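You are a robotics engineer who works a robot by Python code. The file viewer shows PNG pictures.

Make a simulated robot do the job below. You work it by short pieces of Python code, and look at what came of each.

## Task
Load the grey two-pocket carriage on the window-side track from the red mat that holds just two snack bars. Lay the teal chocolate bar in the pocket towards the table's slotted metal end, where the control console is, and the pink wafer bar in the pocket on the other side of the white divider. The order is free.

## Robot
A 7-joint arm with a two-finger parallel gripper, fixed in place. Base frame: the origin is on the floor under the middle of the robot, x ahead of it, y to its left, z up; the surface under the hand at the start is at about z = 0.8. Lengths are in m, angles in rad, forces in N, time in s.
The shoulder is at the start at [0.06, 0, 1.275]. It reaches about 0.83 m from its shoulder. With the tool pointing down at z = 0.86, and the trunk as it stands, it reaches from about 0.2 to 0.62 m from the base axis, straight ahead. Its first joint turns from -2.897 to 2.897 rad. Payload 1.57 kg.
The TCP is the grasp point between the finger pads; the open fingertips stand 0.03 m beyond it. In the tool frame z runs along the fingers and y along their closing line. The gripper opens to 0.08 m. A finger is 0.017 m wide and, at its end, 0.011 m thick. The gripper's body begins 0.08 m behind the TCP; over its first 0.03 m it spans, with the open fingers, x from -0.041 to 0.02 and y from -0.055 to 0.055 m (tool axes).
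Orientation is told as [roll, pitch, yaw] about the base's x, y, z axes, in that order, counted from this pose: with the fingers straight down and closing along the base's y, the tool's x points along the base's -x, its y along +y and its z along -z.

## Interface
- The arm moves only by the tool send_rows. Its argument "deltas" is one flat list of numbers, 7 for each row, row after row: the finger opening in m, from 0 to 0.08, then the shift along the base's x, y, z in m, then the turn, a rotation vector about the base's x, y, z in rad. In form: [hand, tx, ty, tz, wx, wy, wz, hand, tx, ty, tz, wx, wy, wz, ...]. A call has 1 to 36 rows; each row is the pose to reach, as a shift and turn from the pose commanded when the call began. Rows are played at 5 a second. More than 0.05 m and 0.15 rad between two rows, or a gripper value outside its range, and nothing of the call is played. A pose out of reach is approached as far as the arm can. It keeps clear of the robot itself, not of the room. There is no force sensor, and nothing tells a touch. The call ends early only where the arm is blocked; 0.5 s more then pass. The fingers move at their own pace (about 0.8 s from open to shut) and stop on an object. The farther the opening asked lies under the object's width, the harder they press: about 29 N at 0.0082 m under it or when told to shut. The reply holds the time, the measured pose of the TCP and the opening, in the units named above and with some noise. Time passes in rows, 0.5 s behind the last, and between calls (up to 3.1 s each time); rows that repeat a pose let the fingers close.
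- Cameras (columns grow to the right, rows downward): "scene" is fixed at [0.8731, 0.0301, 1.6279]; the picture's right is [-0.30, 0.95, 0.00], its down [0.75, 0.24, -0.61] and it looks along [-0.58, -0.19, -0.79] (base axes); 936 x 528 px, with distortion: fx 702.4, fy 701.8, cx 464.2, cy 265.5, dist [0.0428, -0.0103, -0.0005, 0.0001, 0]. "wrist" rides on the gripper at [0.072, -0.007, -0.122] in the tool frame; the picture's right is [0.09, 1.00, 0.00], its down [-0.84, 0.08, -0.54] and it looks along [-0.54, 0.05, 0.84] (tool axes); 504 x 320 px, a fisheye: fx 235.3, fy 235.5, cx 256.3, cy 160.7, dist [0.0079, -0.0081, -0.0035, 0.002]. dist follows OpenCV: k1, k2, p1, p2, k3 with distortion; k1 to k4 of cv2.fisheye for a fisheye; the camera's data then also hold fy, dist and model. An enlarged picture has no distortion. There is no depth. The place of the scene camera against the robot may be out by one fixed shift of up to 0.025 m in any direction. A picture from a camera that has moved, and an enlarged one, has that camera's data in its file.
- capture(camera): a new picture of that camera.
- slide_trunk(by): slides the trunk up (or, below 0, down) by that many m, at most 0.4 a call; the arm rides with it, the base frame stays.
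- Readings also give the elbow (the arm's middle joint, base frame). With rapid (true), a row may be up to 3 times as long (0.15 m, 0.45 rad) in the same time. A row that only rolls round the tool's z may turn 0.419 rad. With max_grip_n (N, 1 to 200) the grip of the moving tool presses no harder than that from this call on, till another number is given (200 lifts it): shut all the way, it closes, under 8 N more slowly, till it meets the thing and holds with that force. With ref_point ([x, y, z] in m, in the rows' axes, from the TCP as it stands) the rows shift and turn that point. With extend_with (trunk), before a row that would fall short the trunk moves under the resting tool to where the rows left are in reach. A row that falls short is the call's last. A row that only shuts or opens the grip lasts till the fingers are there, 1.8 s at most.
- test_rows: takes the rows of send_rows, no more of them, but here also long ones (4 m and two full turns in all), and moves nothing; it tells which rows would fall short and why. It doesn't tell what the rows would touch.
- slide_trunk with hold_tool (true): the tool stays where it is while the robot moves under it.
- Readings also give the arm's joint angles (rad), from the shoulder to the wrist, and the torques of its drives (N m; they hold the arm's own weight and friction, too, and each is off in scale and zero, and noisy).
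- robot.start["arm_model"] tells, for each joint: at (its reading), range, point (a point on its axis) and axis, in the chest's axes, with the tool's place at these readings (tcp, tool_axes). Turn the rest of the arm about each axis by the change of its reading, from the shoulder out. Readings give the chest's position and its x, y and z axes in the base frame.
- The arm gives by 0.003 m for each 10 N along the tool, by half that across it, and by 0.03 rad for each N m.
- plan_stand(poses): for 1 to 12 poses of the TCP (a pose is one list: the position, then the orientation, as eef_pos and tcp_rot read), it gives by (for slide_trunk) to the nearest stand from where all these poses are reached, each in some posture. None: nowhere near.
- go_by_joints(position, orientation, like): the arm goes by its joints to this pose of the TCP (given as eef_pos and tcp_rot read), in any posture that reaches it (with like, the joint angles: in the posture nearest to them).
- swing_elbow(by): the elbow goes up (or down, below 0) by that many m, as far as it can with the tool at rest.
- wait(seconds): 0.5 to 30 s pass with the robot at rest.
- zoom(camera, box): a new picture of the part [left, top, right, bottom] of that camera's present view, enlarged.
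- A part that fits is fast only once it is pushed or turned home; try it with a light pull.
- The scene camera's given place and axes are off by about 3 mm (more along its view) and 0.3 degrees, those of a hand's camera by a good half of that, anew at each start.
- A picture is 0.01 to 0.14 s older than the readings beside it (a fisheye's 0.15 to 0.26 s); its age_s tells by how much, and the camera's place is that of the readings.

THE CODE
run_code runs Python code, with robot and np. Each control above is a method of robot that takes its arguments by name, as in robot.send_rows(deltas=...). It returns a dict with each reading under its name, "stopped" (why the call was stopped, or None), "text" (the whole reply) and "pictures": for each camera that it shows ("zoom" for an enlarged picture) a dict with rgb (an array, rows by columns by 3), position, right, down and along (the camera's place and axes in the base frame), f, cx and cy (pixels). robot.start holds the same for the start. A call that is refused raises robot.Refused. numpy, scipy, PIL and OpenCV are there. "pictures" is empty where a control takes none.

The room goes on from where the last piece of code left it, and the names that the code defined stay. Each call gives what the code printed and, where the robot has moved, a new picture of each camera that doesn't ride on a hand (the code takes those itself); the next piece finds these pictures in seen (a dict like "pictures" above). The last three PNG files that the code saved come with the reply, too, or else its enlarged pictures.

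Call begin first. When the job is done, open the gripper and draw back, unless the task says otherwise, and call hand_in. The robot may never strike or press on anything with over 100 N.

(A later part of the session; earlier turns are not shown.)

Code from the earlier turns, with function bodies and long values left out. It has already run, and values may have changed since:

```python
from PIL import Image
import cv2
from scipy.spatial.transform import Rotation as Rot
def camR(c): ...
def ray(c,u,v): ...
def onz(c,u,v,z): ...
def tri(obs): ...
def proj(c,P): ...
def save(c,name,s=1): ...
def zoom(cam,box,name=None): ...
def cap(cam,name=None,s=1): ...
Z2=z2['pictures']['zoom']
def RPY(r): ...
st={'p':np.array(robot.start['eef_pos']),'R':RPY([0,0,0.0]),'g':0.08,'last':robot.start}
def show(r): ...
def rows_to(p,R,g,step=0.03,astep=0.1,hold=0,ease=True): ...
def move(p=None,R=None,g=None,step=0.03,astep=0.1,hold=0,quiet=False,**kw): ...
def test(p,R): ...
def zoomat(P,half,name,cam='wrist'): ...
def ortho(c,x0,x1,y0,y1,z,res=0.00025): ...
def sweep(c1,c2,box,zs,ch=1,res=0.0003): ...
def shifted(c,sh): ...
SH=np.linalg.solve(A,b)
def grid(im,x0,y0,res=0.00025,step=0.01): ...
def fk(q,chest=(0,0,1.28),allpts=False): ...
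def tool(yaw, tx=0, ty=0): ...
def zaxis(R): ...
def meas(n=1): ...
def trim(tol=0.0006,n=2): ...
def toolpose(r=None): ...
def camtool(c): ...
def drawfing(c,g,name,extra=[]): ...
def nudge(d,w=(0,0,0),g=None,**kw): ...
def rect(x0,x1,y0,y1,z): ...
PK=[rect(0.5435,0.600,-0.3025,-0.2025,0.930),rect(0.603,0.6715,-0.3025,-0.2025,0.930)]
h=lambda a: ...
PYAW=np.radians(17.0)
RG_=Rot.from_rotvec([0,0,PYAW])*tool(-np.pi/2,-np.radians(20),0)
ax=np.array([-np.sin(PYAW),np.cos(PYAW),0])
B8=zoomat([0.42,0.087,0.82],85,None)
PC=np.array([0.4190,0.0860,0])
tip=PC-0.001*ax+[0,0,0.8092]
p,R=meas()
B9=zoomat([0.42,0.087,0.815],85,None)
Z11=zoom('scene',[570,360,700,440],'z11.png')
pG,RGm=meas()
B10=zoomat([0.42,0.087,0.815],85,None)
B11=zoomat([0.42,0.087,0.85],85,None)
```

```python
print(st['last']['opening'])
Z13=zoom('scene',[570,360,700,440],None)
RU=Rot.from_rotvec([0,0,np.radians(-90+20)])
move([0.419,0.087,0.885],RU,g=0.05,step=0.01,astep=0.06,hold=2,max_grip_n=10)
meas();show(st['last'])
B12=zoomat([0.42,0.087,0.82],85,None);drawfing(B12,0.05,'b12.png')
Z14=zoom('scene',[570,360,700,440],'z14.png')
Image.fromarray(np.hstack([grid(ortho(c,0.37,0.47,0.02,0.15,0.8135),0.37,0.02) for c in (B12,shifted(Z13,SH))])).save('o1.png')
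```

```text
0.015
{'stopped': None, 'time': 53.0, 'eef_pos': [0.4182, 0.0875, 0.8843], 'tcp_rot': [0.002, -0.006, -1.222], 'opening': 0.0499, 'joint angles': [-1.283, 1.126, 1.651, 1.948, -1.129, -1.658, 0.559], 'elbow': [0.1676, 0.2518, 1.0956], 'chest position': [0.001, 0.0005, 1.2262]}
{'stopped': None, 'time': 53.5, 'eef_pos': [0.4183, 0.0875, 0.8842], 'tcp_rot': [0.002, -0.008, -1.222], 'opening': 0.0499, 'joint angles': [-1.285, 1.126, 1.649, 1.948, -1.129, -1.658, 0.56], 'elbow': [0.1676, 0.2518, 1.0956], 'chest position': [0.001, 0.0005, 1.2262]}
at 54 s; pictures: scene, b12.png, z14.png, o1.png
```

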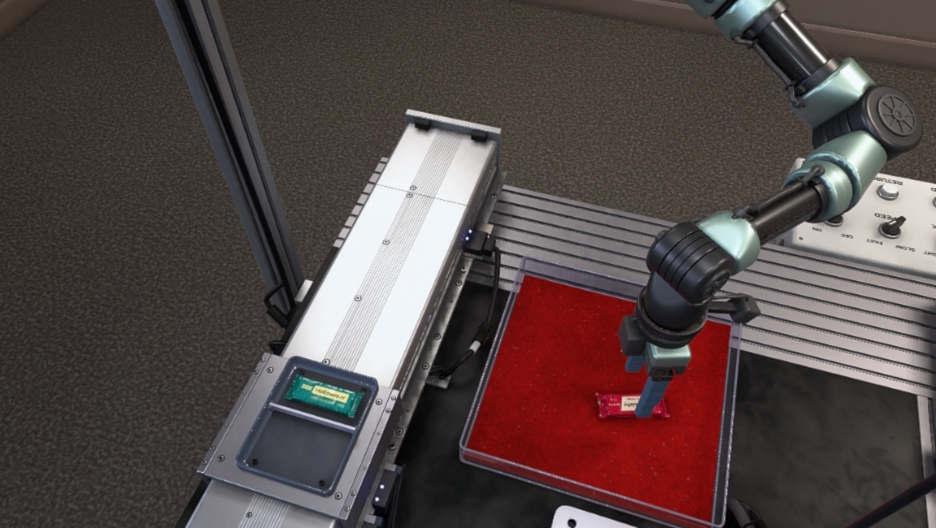

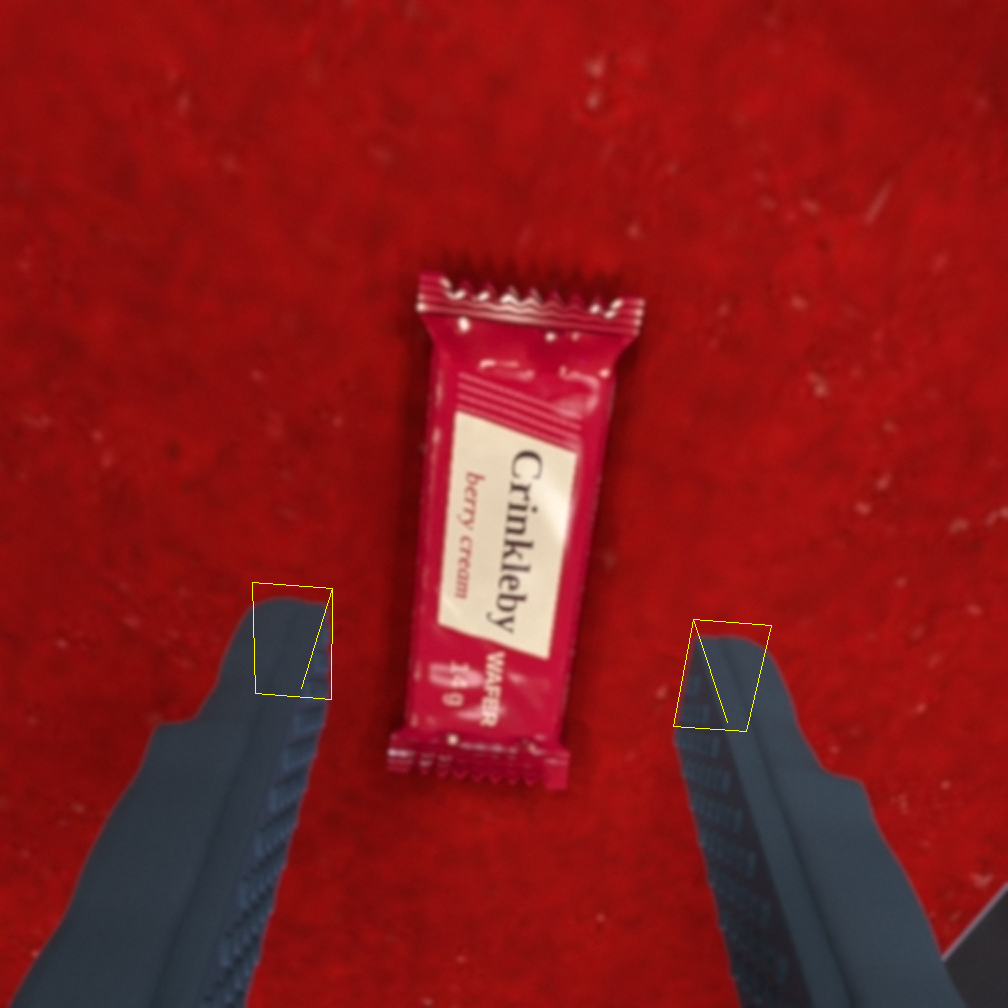

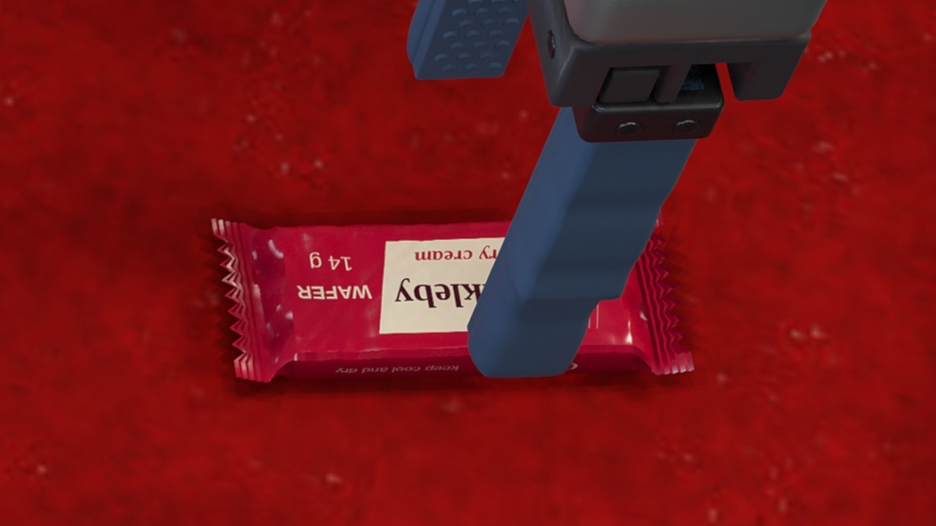

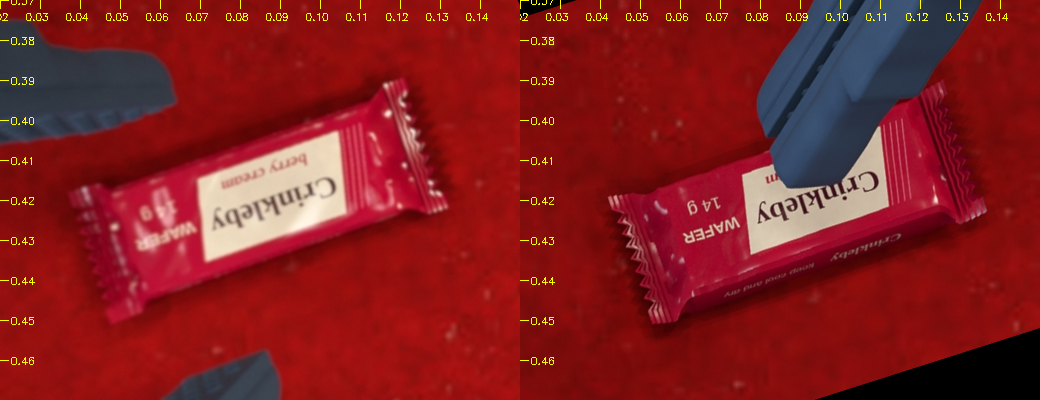

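```python
RU=Rot.from_rotvec([0,0,np.radians(-90+18.5)])
move([0.4200,0.0872,0.85],RU,g=0.045,step=0.012,hold=1)
move([0.4200,0.0872,0.8368],RU,step=0.005,hold=1)
p,R=meas();print(p,st['last']['joint torques'])
B13=zoomat([0.42,0.087,0.815],85,None);drawfing(B13,0.045,'b13.png')
Z14=zoom('scene',[570,360,700,440],'z14.png')
```

```text
{'stopped': None, 'time': 54.9, 'eef_pos': [0.42, 0.0864, 0.85], 'tcp_rot': [-0.003, -0.001, -1.248], 'opening': 0.0465, 'joint angles': [-1.281, 1.086, 1.716, 1.888, -1.068, -1.597, 0.613], 'elbow': [0.1646, 0.2429, 1.0816], 'chest position': [0.001, 0.0005, 1.2262]}
{'stopped': None, 'time': 56.3, 'eef_pos': [0.4206, 0.0878, 0.8367], 'tcp_rot': [-0.003, -0.001, -1.248], 'opening': 0.0465, 'joint angles': [-1.283, 1.066, 1.74, 1.862, -1.042, -1.571, 0.625], 'elbow': [0.1614, 0.2408, 1.078], 'chest position': [0.001, 0.0005, 1.2262]}
[0.4205 0.0877 0.8366] [0.4, 7.34, -5.88, 2.02, 0.16, -0.18, -0.08]
at 57 s; pictures: scene, b13.png, z14.png
```

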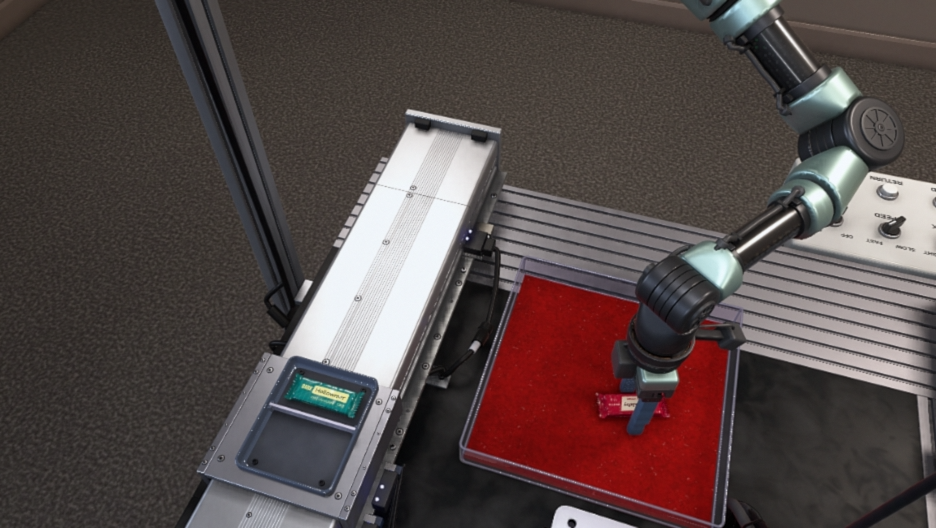

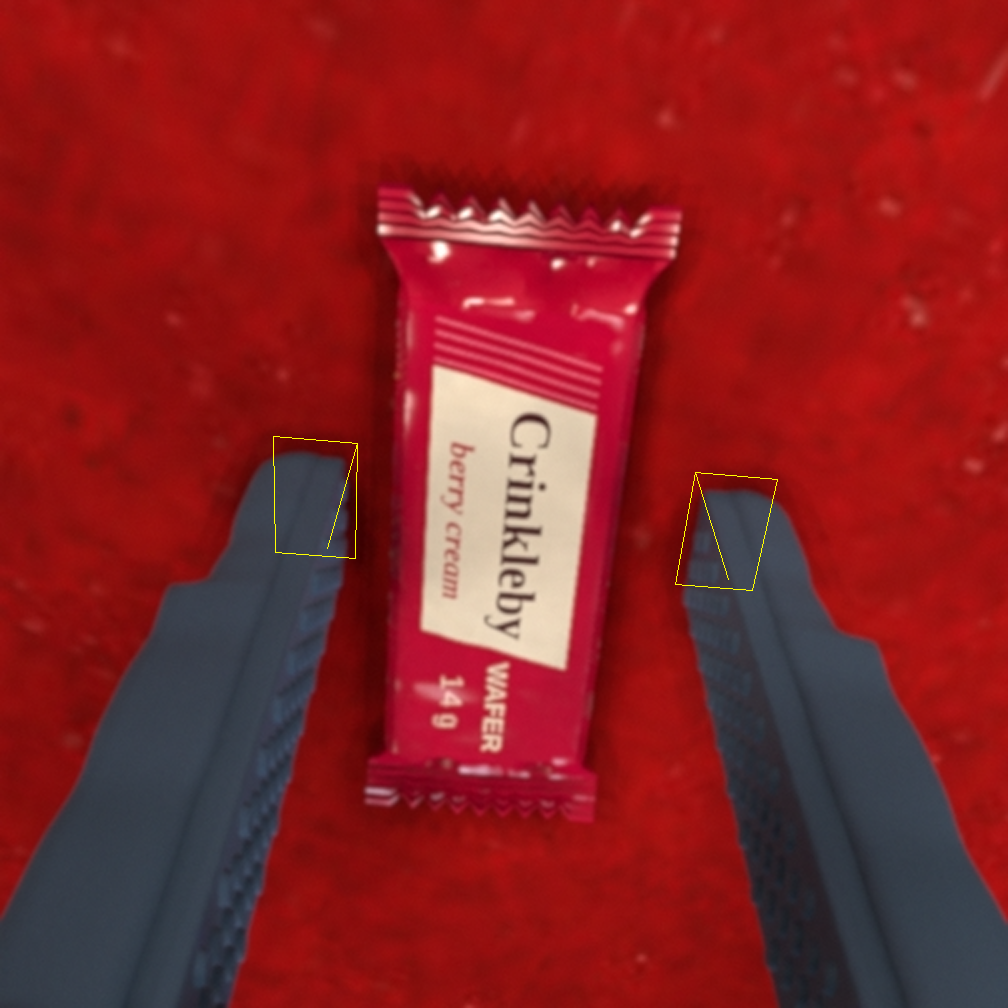

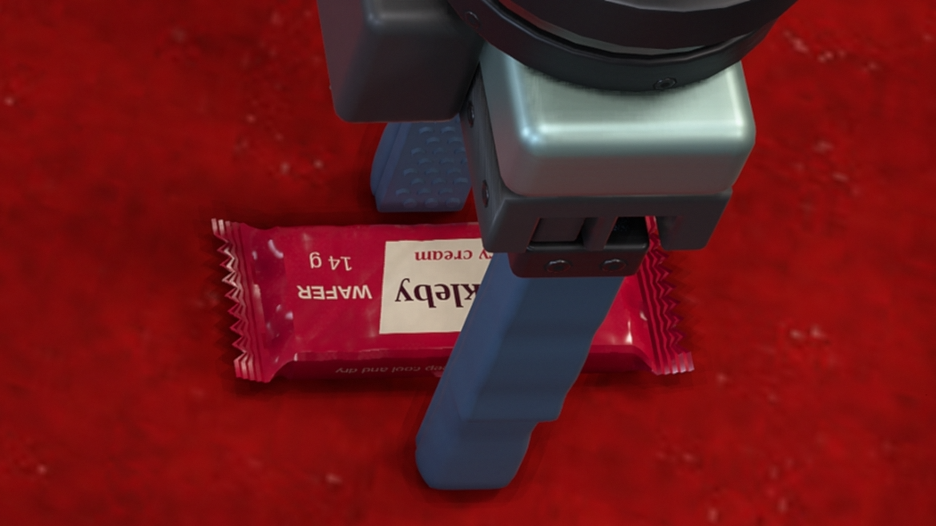

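```python
nudge([-0.0012,-0.0004,-0.0004])
nudge([0,0,0],g=0.0,max_grip_n=10)
for i in range(2):
    pG,RGm=meas();print(pG,st['last']['opening'],st['last']['joint torques'])
box=[195,62,325,192]
B14=zoom('wrist',box,'b14.png')
nudge([0,0,0.005])
for i in range(3):
    p,R=meas();print(p,st['last']['opening'],st['last']['joint torques'])
B15=zoom('wrist',box,'b15.png')
Z14=zoom('scene',[570,360,700,440],'z14.png')
```

```text
None [0.4199, 0.0864, 0.8364] [-0.003, -0.001, -1.248] 0.0447 [0.27, 7.02, -5.72, 2.38, 0.22, -0.2, -0.1]
None [0.4197, 0.0864, 0.8363] [-0.003, -0.001, -1.248] 0.0283 [0.52, 7.45, -5.91, 2.15, 0.16, -0.17, -0.07]
[0.4197 0.0864 0.8363] 0.0282 [0.46, 7.46, -5.89, 2.21, 0.18, -0.17, -0.08]
[0.4197 0.0864 0.8363] 0.0282 [0.38, 7.41, -5.85, 2.22, 0.16, -0.16, -0.07]
None [0.4205, 0.0873, 0.8399] [-0.003, -0.001, -1.248] 0.0282 [0.59, 7.96, -6.19, 2.23, 0.08, -0.26, -0.1]
[0.4206 0.0873 0.8401] 0.0282 [0.48, 7.47, -5.89, 2.04, 0.18, -0.16, -0.09]
[0.4206 0.0873 0.84  ] 0.0282 [0.45, 7.49, -5.84, 2.14, 0.16, -0.19, -0.07]
[0.4206 0.0873 0.84  ] 0.0282 [0.58, 7.5, -5.9, 2.14, 0.17, -0.19, -0.07]
at 62 s; pictures: scene, b14.png, b15.png, z14.png
```

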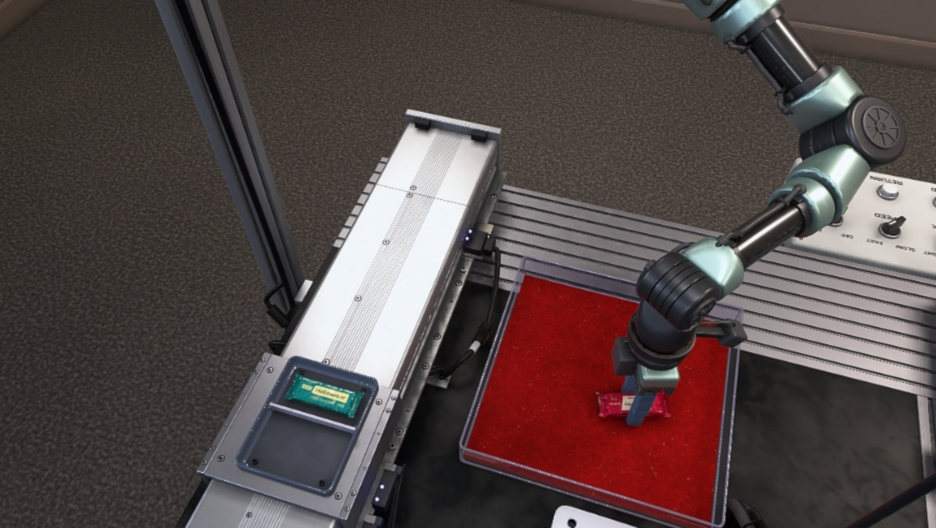

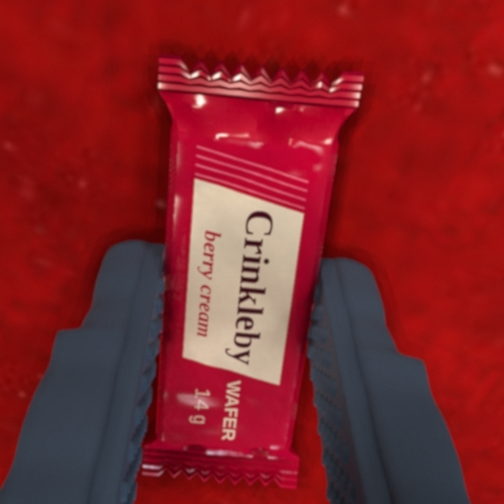

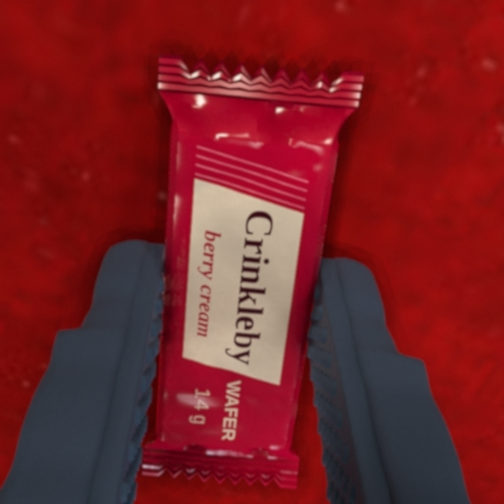

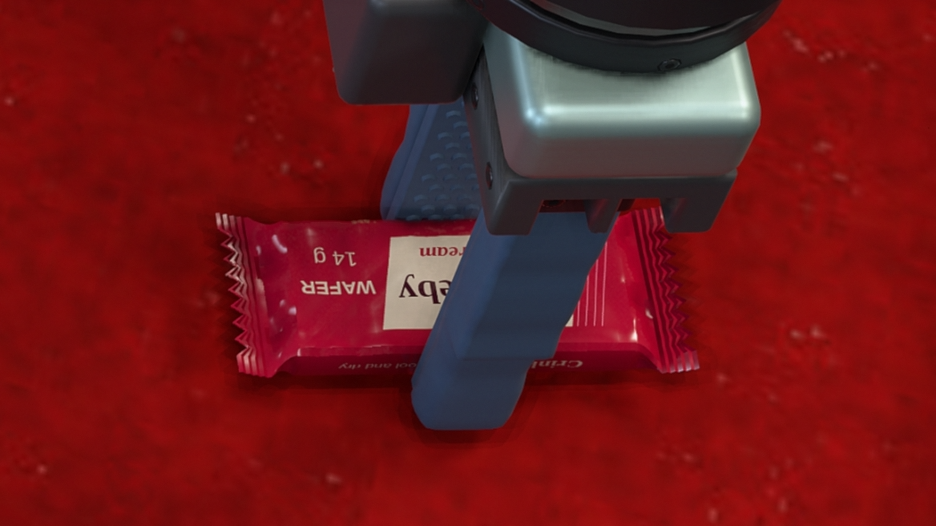

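```python
def slip(name=None):
    c=zoom('wrist',box,name)
    a=cv2.cvtColor(c['rgb'],cv2.COLOR_RGB2GRAY).astype(np.float32);b=cv2.cvtColor(B14['rgb'],cv2.COLOR_RGB2GRAY).astype(np.float32)
    out=[]
    for (x0,y0,x1,y1) in [(185,165,310,260),(175,320,290,400)]:
        R_=cv2.matchTemplate(a,b[y0:y1,x0:x1],cv2.TM_CCOEFF_NORMED);_,mx,_,loc=cv2.minMaxLoc(R_)
        out.append((round(mx,2),loc[0]-x0,loc[1]-y0))
    print('slip',out,st['last']['opening']); return max(max(abs(o[1]),abs(o[2])) for o in out)
st['p']=np.array([0.4200,0.0868,0.8410])
for z in (0.85,0.87,0.92):
    move([0.42,0.0868,z],step=0.005 if z<0.9 else 0.01,quiet=True); meas()
    if slip('b15.png')>3: break
show(st['last'])
```

```text
slip [(1.0, 0, 0), (1.0, 0, 0)] 0.0282
slip [(1.0, 0, 0), (1.0, 0, 0)] 0.0282
slip [(1.0, 0, 0), (1.0, 0, 0)] 0.0282
{'stopped': None, 'time': 67.2, 'eef_pos': [0.4191, 0.0857, 0.9202], 'tcp_rot': [-0.003, -0.001, -1.248], 'opening': 0.0282, 'joint angles': [-1.265, 1.173, 1.574, 1.986, -1.204, -1.724, 0.553], 'elbow': [0.1712, 0.2555, 1.1084], 'chest position': [0.001, 0.0005, 1.2261]}
at 67 s; pictures: scene, b15.png
```

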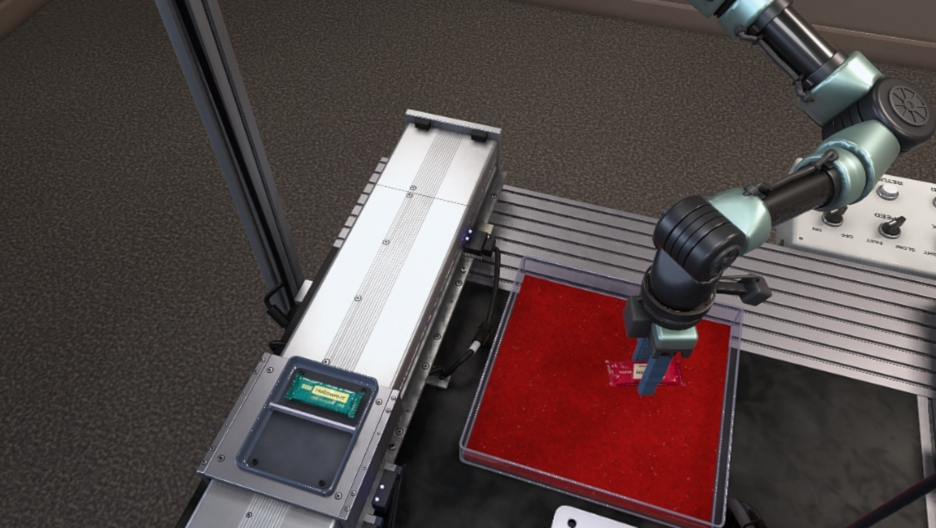

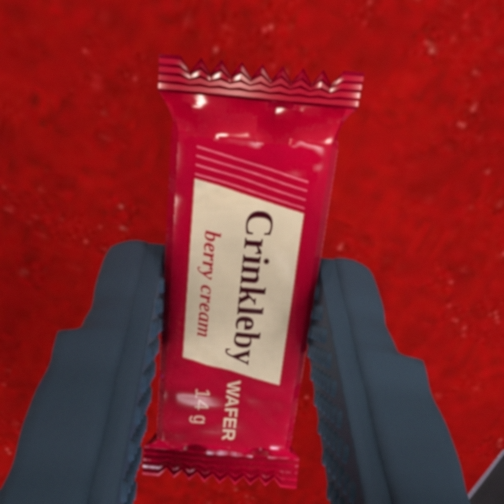

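```python
RP=tool(-np.pi/2,0,-np.radians(10))
move([0.42,0.08,1.005],step=0.012,quiet=True)
move([0.55,-0.20,1.005],tool(-np.pi/2,0,-np.radians(5)),step=0.015,quiet=True); meas()
assert slip()<4
tip=np.array([0.636,-0.2515,0.955]); tgt=tip-0.03*zaxis(RP)
print(test(tgt,RP),test(tgt-[0,0,0.031],RP))
move(tgt,RP,step=0.01,astep=0.03,hold=1); p,R=meas(); slip(); print('tip',p+0.03*zaxis(R))
A8=zoomat([0.635,-0.25,0.935],85,None);drawfing(A8,st['last']['opening'],'a8.png',PK);print(camtool(A8)[0],p)
Z15=zoom('scene',[220,370,400,510],'z15.png')
Image.fromarray(np.hstack([grid(ortho(A8,0.56,0.69,-0.32,-0.18,z),0.56,-0.32) for z in (0.92,0.931)])).save('o1.png')
```

```text
slip [(0.99, 0, 0), (0.98, 0, 0)] 0.0282
every row is in reach every row is in reach
{'stopped': None, 'time': 76.7, 'eef_pos': [0.6296, -0.2513, 0.9855], 'tcp_rot': [0.172, -0.005, -1.567], 'opening': 0.0282, 'joint angles': [0.117, 1.482, 1.426, 0.654, -1.285, -1.459, 0.798], 'elbow': [0.3512, -0.0652, 1.2079], 'chest position': [0.0, 0.0003, 1.2291]}
slip [(0.99, 0, 0), (0.98, 0, 0)] 0.0282
tip [ 0.634694   -0.25106892  0.95575313]
[ 0.6301465  -0.25166496  0.98569293] [ 0.6295 -0.251   0.9853]
at 77 s; pictures: scene, a8.png, z15.png, o1.png
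```

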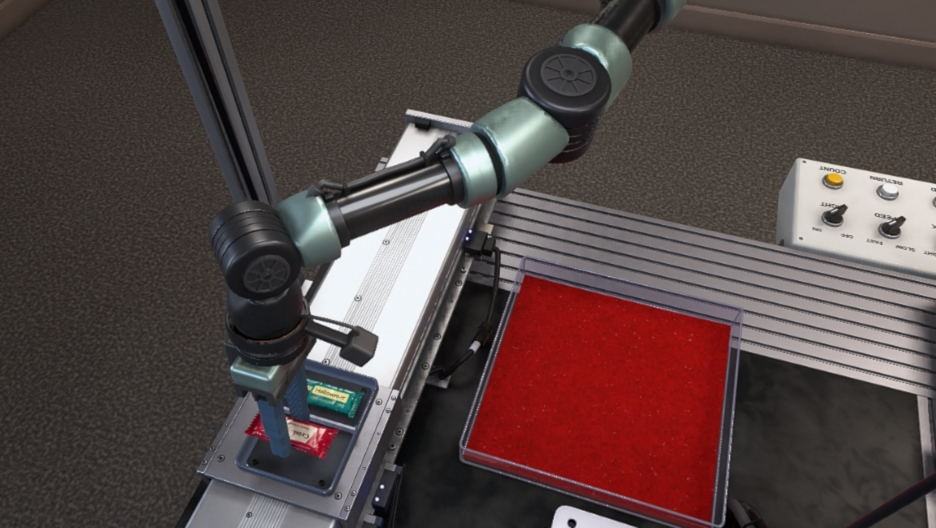

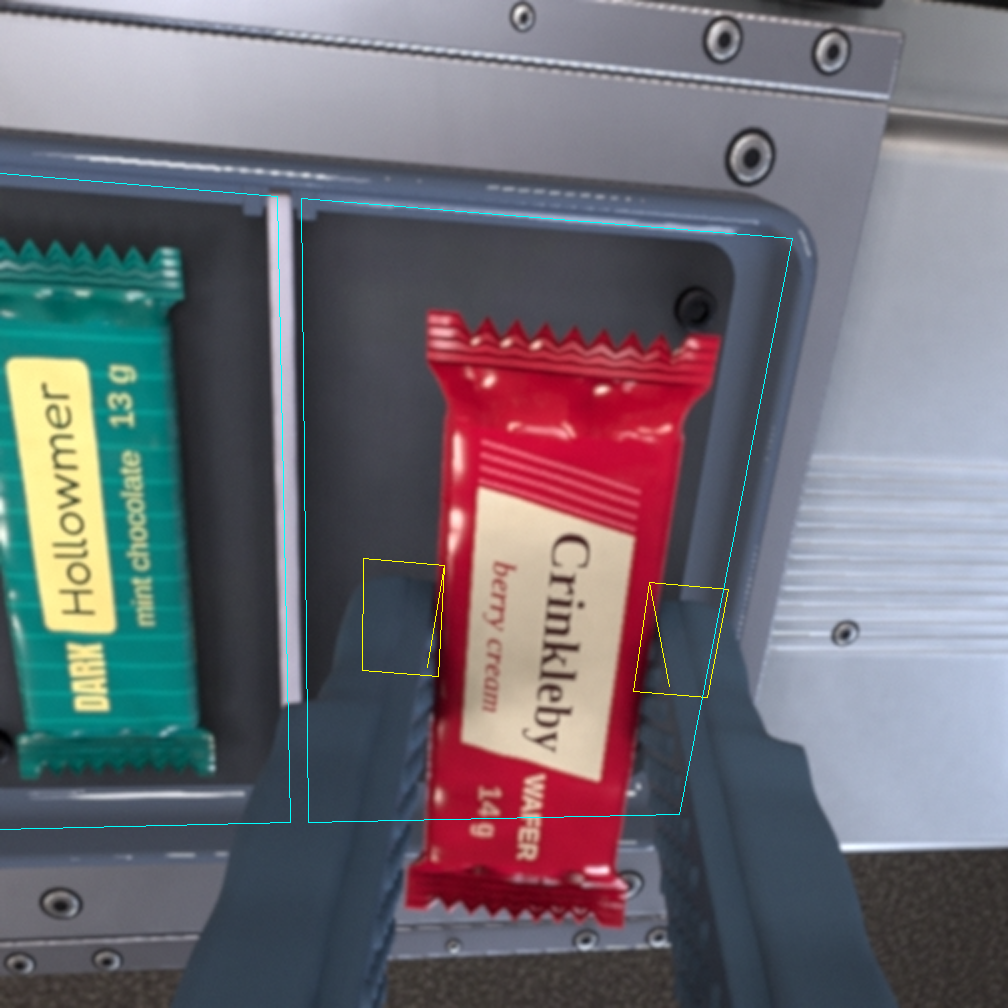

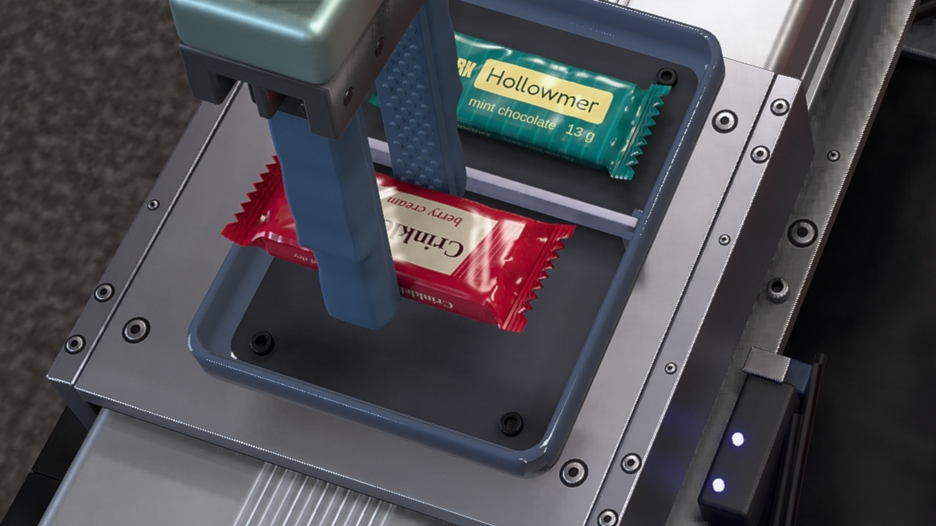

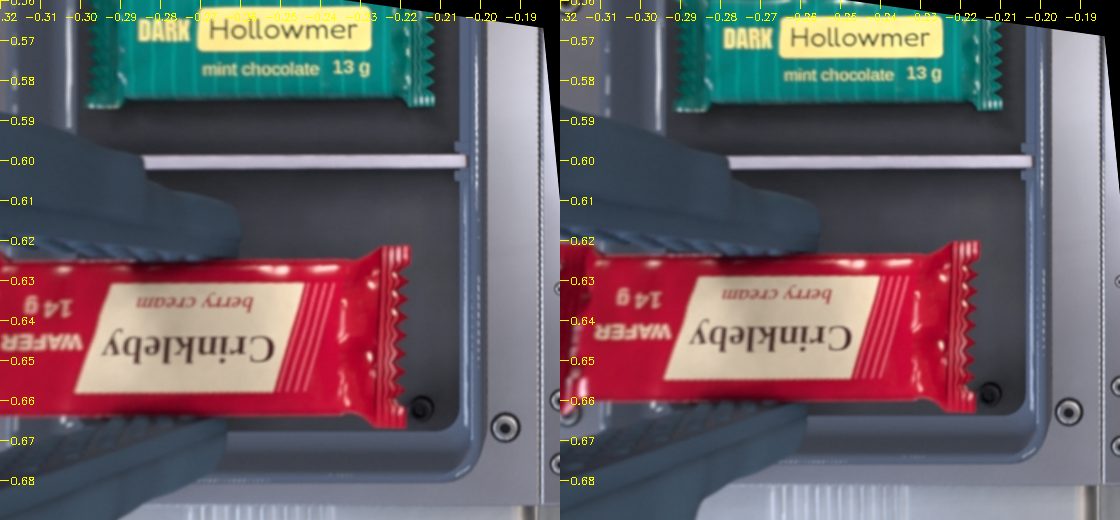

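```python
tip=np.array([0.6368,-0.2515,0.938])
move(tip-0.03*zaxis(RP),step=0.005,hold=1,quiet=True); p,R=meas(); print('tip',p+0.03*zaxis(R),st['last']['joint torques'])
A9=zoomat([0.635,-0.25,0.93],85,None);drawfing(A9,st['last']['opening'],'a9.png',PK);print(camtool(A9)[0],p)
Z15=zoom('scene',[225,390,375,505],'z15.png')
Image.fromarray(np.hstack([grid(ortho(c,0.58,0.69,-0.32,-0.18,0.945),0.58,-0.32) for c in (A9,shifted(Z15,SH))])).save('o1.png')
```

```text
tip [ 0.635094   -0.25236892  0.93845313] [0.44, 14.36, -4.1, 0.82, 0.27, -0.04, -0.08]
[ 0.63298877 -0.25267543  0.96871536] [ 0.6299 -0.2523  0.968 ]
at 79 s; pictures: scene, a9.png, z15.png, o1.png
```

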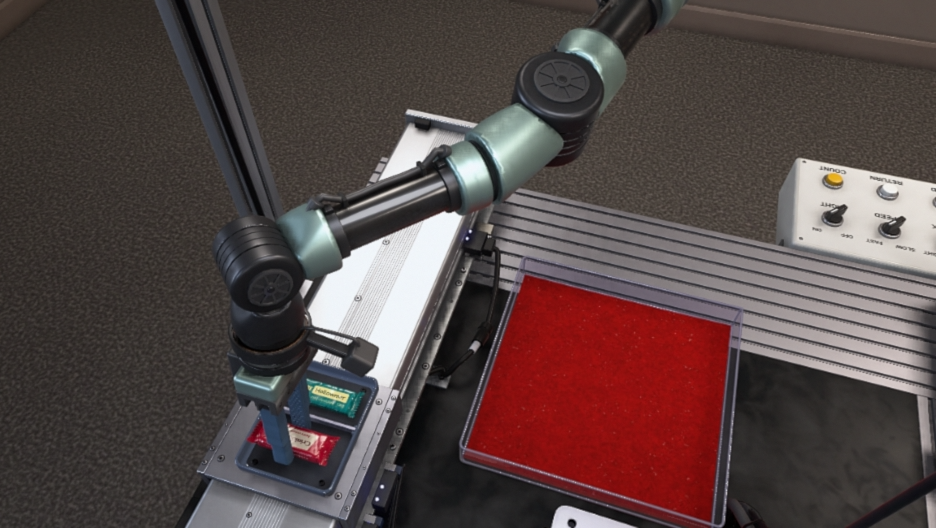

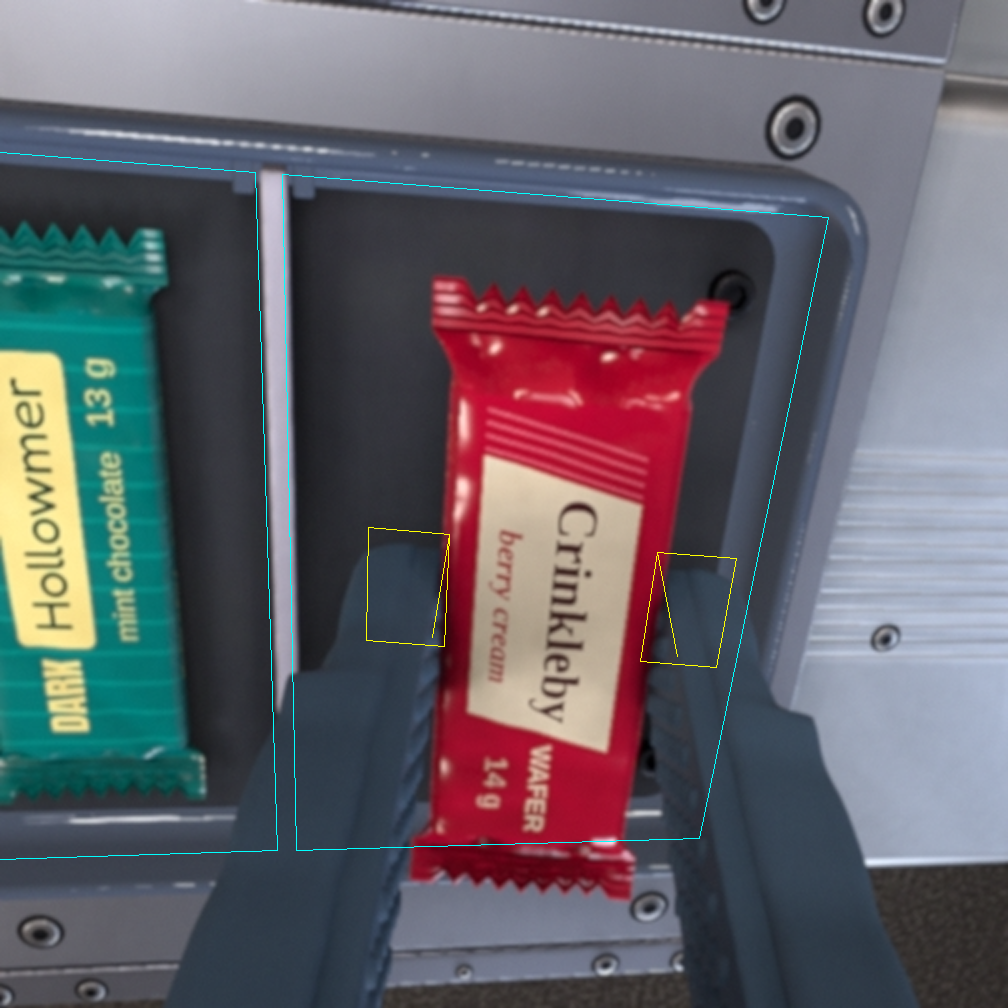

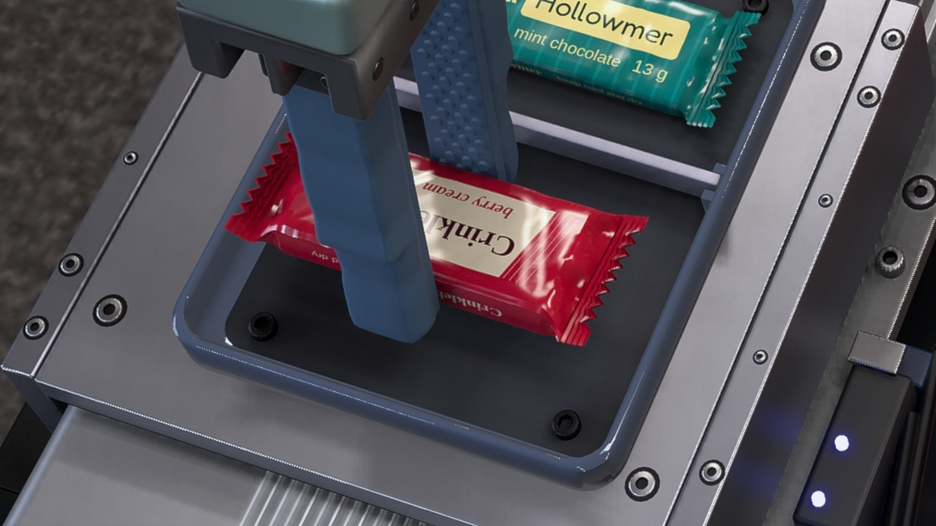

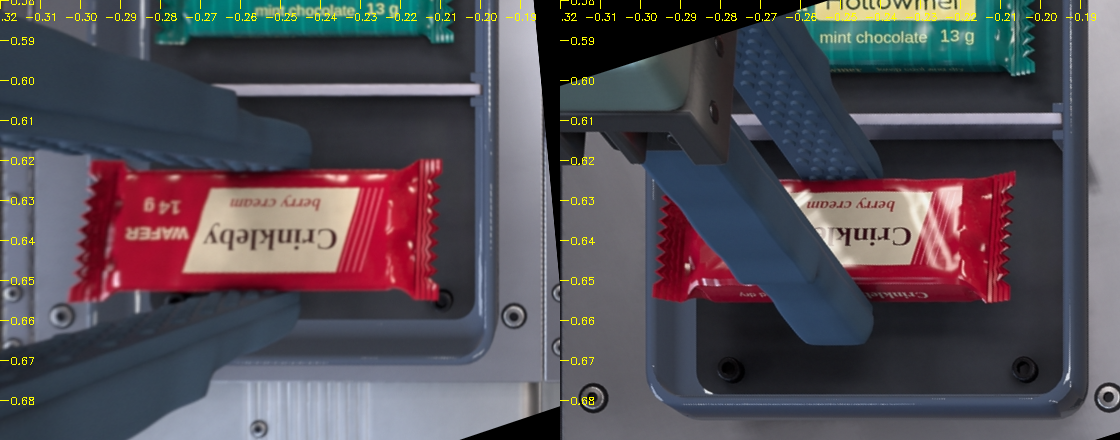

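```python
nudge([0,0.0022,0])
zc=0.968
for dz in (-0.005,-0.004,-0.002,-0.0015,-0.0015):
    nudge([0,0,dz]); zc+=dz
    p,R=meas(); tq=st['last']['joint torques']; print('  cmd',round(zc,4),'tip',(p+0.03*zaxis(R)).round(4),tq)
    if tq[1]<13.3: break
slip()
A10=zoomat([0.635,-0.25,0.925],85,None);drawfing(A10,st['last']['opening'],'a10.png',PK)
Z15=zoom('scene',[235,405,365,500],'z15.png')
```

```text
None [0.6304, -0.2499, 0.9689] [0.174, -0.005, -1.567] 0.0282 [0.39, 13.67, -4.22, 0.97, 0.31, -0.07, -0.1]
None [0.6314, -0.2508, 0.9631] [0.174, -0.003, -1.57] 0.0282 [0.49, 13.85, -4.16, 0.66, 0.35, 0.05, -0.07]
  cmd 0.963 tip [ 0.6366 -0.2508  0.9335] [0.48, 14.15, -4.11, 0.76, 0.28, -0.04, -0.06]
None [0.6299, -0.2486, 0.959] [0.176, -0.004, -1.569] 0.0282 [0.28, 13.87, -4.09, 0.76, 0.35, -0.01, -0.11]
  cmd 0.959 tip [ 0.6351 -0.2487  0.9296] [0.58, 14.29, -4.28, 0.52, 0.26, -0.04, -0.07]
None [0.6298, -0.2503, 0.9579] [0.174, -0.004, -1.568] 0.0282 [0.2, 13.85, -4.04, 1.06, 0.36, 0.04, -0.12]
  cmd 0.957 tip [ 0.6351 -0.2502  0.9284] [0.53, 14.29, -4.2, 0.73, 0.28, -0.06, -0.07]
None [0.6303, -0.2495, 0.9567] [0.174, -0.004, -1.568] 0.0282 [0.65, 13.77, -4.09, 0.72, 0.32, 0.05, -0.06]
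  cmd 0.9555 tip [ 0.6355 -0.2496  0.9272] [0.45, 14.16, -4.13, 0.78, 0.27, -0.06, -0.07]
None [0.6303, -0.2496, 0.9565] [0.176, -0.006, -1.568] 0.0282 [0.96, 11.39, -3.75, 0.38, 0.29, 0.04, -0.03]
  cmd 0.954 tip [ 0.6355 -0.2497  0.927 ] [0.75, 11.94, -3.47, 0.56, 0.12, -0.13, -0.08]
slip [(0.99, 0, 0), (0.98, 0, 0)] 0.0282
at 85 s; pictures: scene, a10.png, z15.png
```

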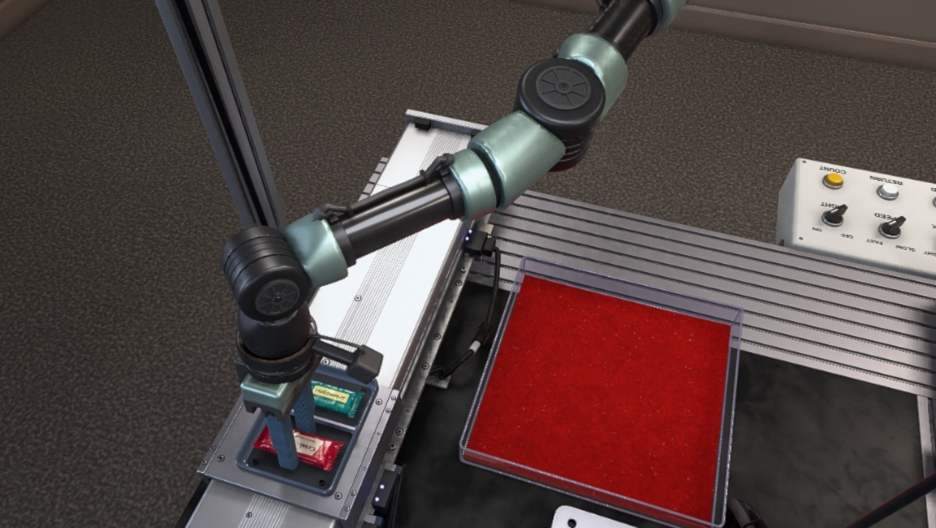

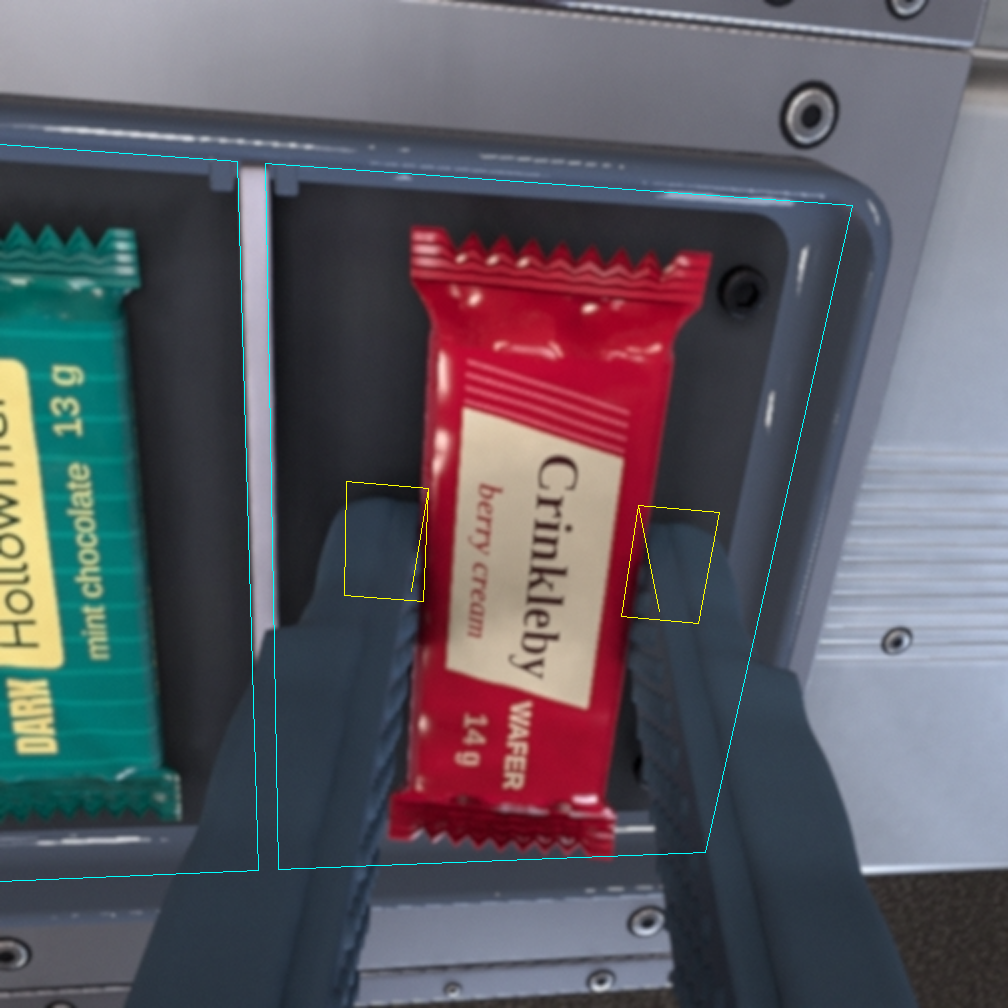

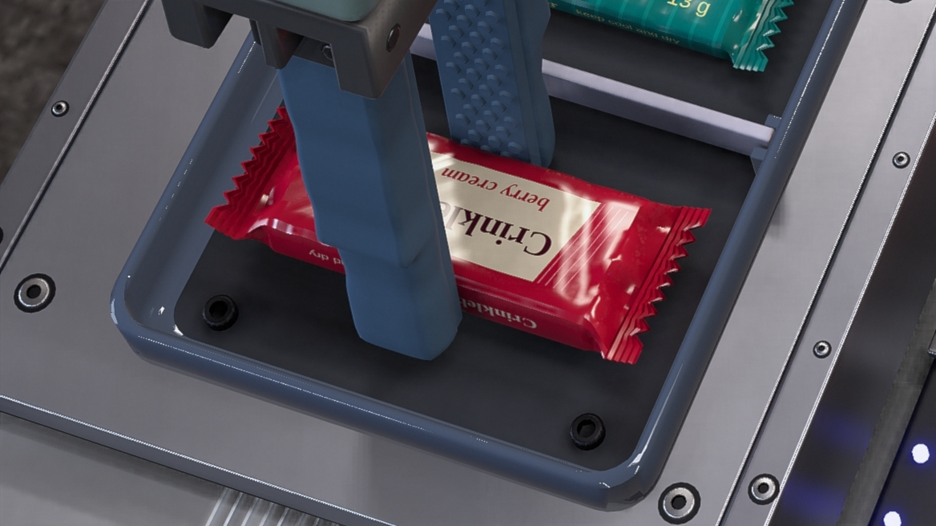

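```python
nudge([0.0003,0,0.001])
nudge([0,0,0],g=0.035)
p,R=meas();print(p,st['last']['opening'],st['last']['joint torques'])
A11=zoomat([0.635,-0.25,0.925],85,None);drawfing(A11,st['last']['opening'],'a11.png',PK)
Z15=zoom('scene',[235,405,365,500],'z15.png')
```

```text
None [0.6303, -0.2496, 0.9565] [0.174, -0.004, -1.568] 0.0282 [0.24, 13.15, -3.85, 0.95, 0.14, -0.31, -0.14]
None [0.6324, -0.2494, 0.956] [0.175, -0.002, -1.569] 0.0354 [0.75, 11.72, -3.35, 1.06, -0.01, -0.39, -0.14]
[ 0.6323 -0.2494  0.956 ] 0.0354 [0.85, 11.89, -3.41, 0.79, -0.04, -0.41, -0.09]
at 86 s; pictures: scene, a11.png, z15.png
```

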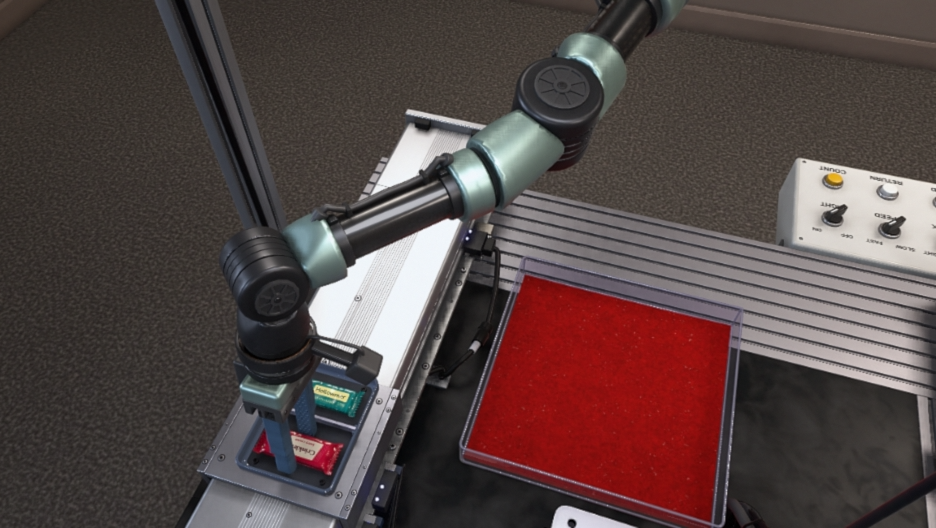

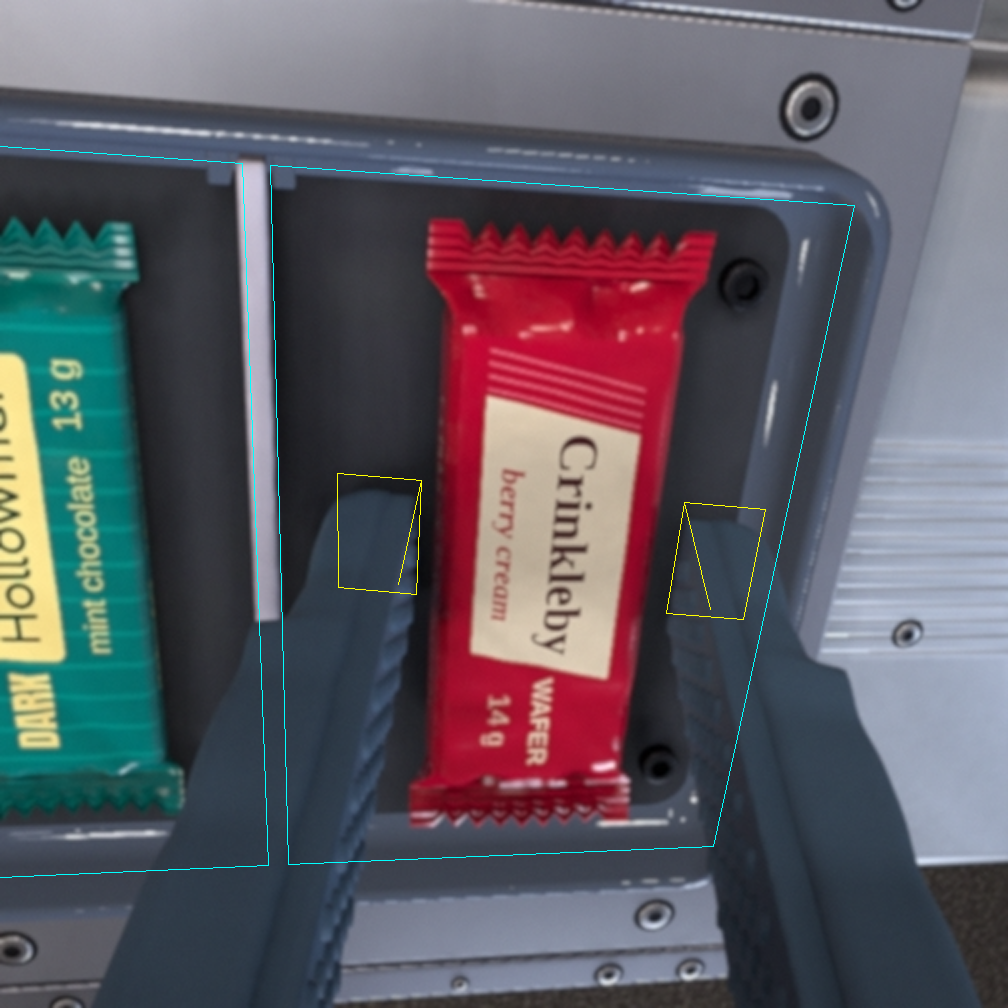

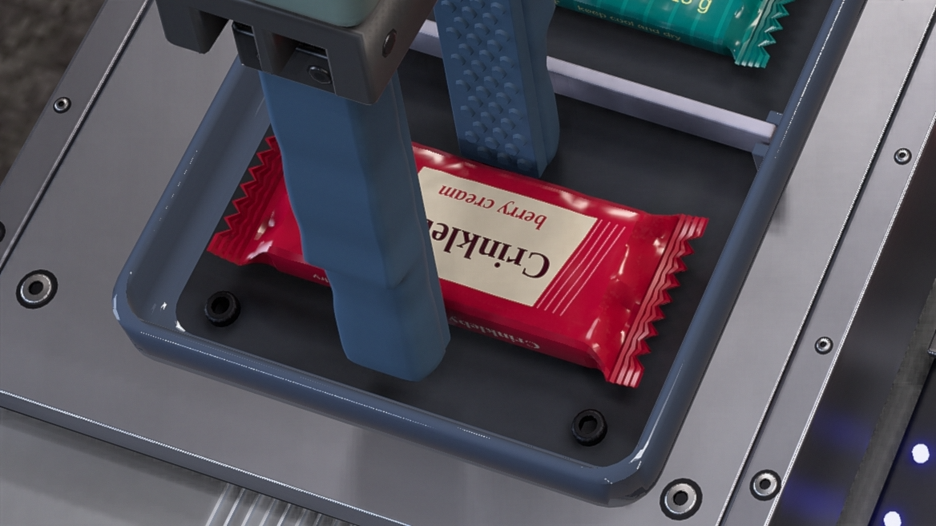

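```python
st['p']=np.array([0.6315,-0.2495,0.955])
move([0.6315,-0.2495,0.99],step=0.006)
move([0.56,-0.22,1.04],tool(-np.pi/2,0,-np.radians(3)),step=0.02,quiet=True)
move([0.50,-0.18,1.05],tool(-np.pi/2),g=0.08,step=0.02)
robot.wait(seconds=2)
Z16=zoom('scene',[180,330,440,528],'z16.png')
A12=zoomat([0.61,-0.25,0.925],60,'a12.png')
Image.fromarray(np.hstack([grid(ortho(c,0.53,0.69,-0.32,-0.18,0.927),0.53,-0.32) for c in (shifted(Z2,SH),shifted(Z16,SH))])).save('o1.png')
```

```text
{'stopped': None, 'time': 87.6, 'eef_pos': [0.6316, -0.2498, 0.9903], 'tcp_rot': [0.175, -0.004, -1.568], 'opening': 0.0355, 'joint angles': [0.112, 1.482, 1.398, 0.66, -1.262, -1.477, 0.803], 'elbow': [0.3518, -0.0623, 1.2066], 'chest position': [0.0, 0.0005, 1.2291]}
{'stopped': None, 'time': 90.2, 'eef_pos': [0.4985, -0.1787, 1.0511], 'tcp_rot': [0.004, 0.002, -1.571], 'opening': 0.08, 'joint angles': [-0.36, 1.541, 1.365, 1.522, -1.524, -1.773, 0.417], 'elbow': [0.3527, 0.0767, 1.2156], 'chest position': [-0.0004, -0.0003, 1.2185]}
at 92 s; pictures: scene, z16.png, a12.png, o1.png
```

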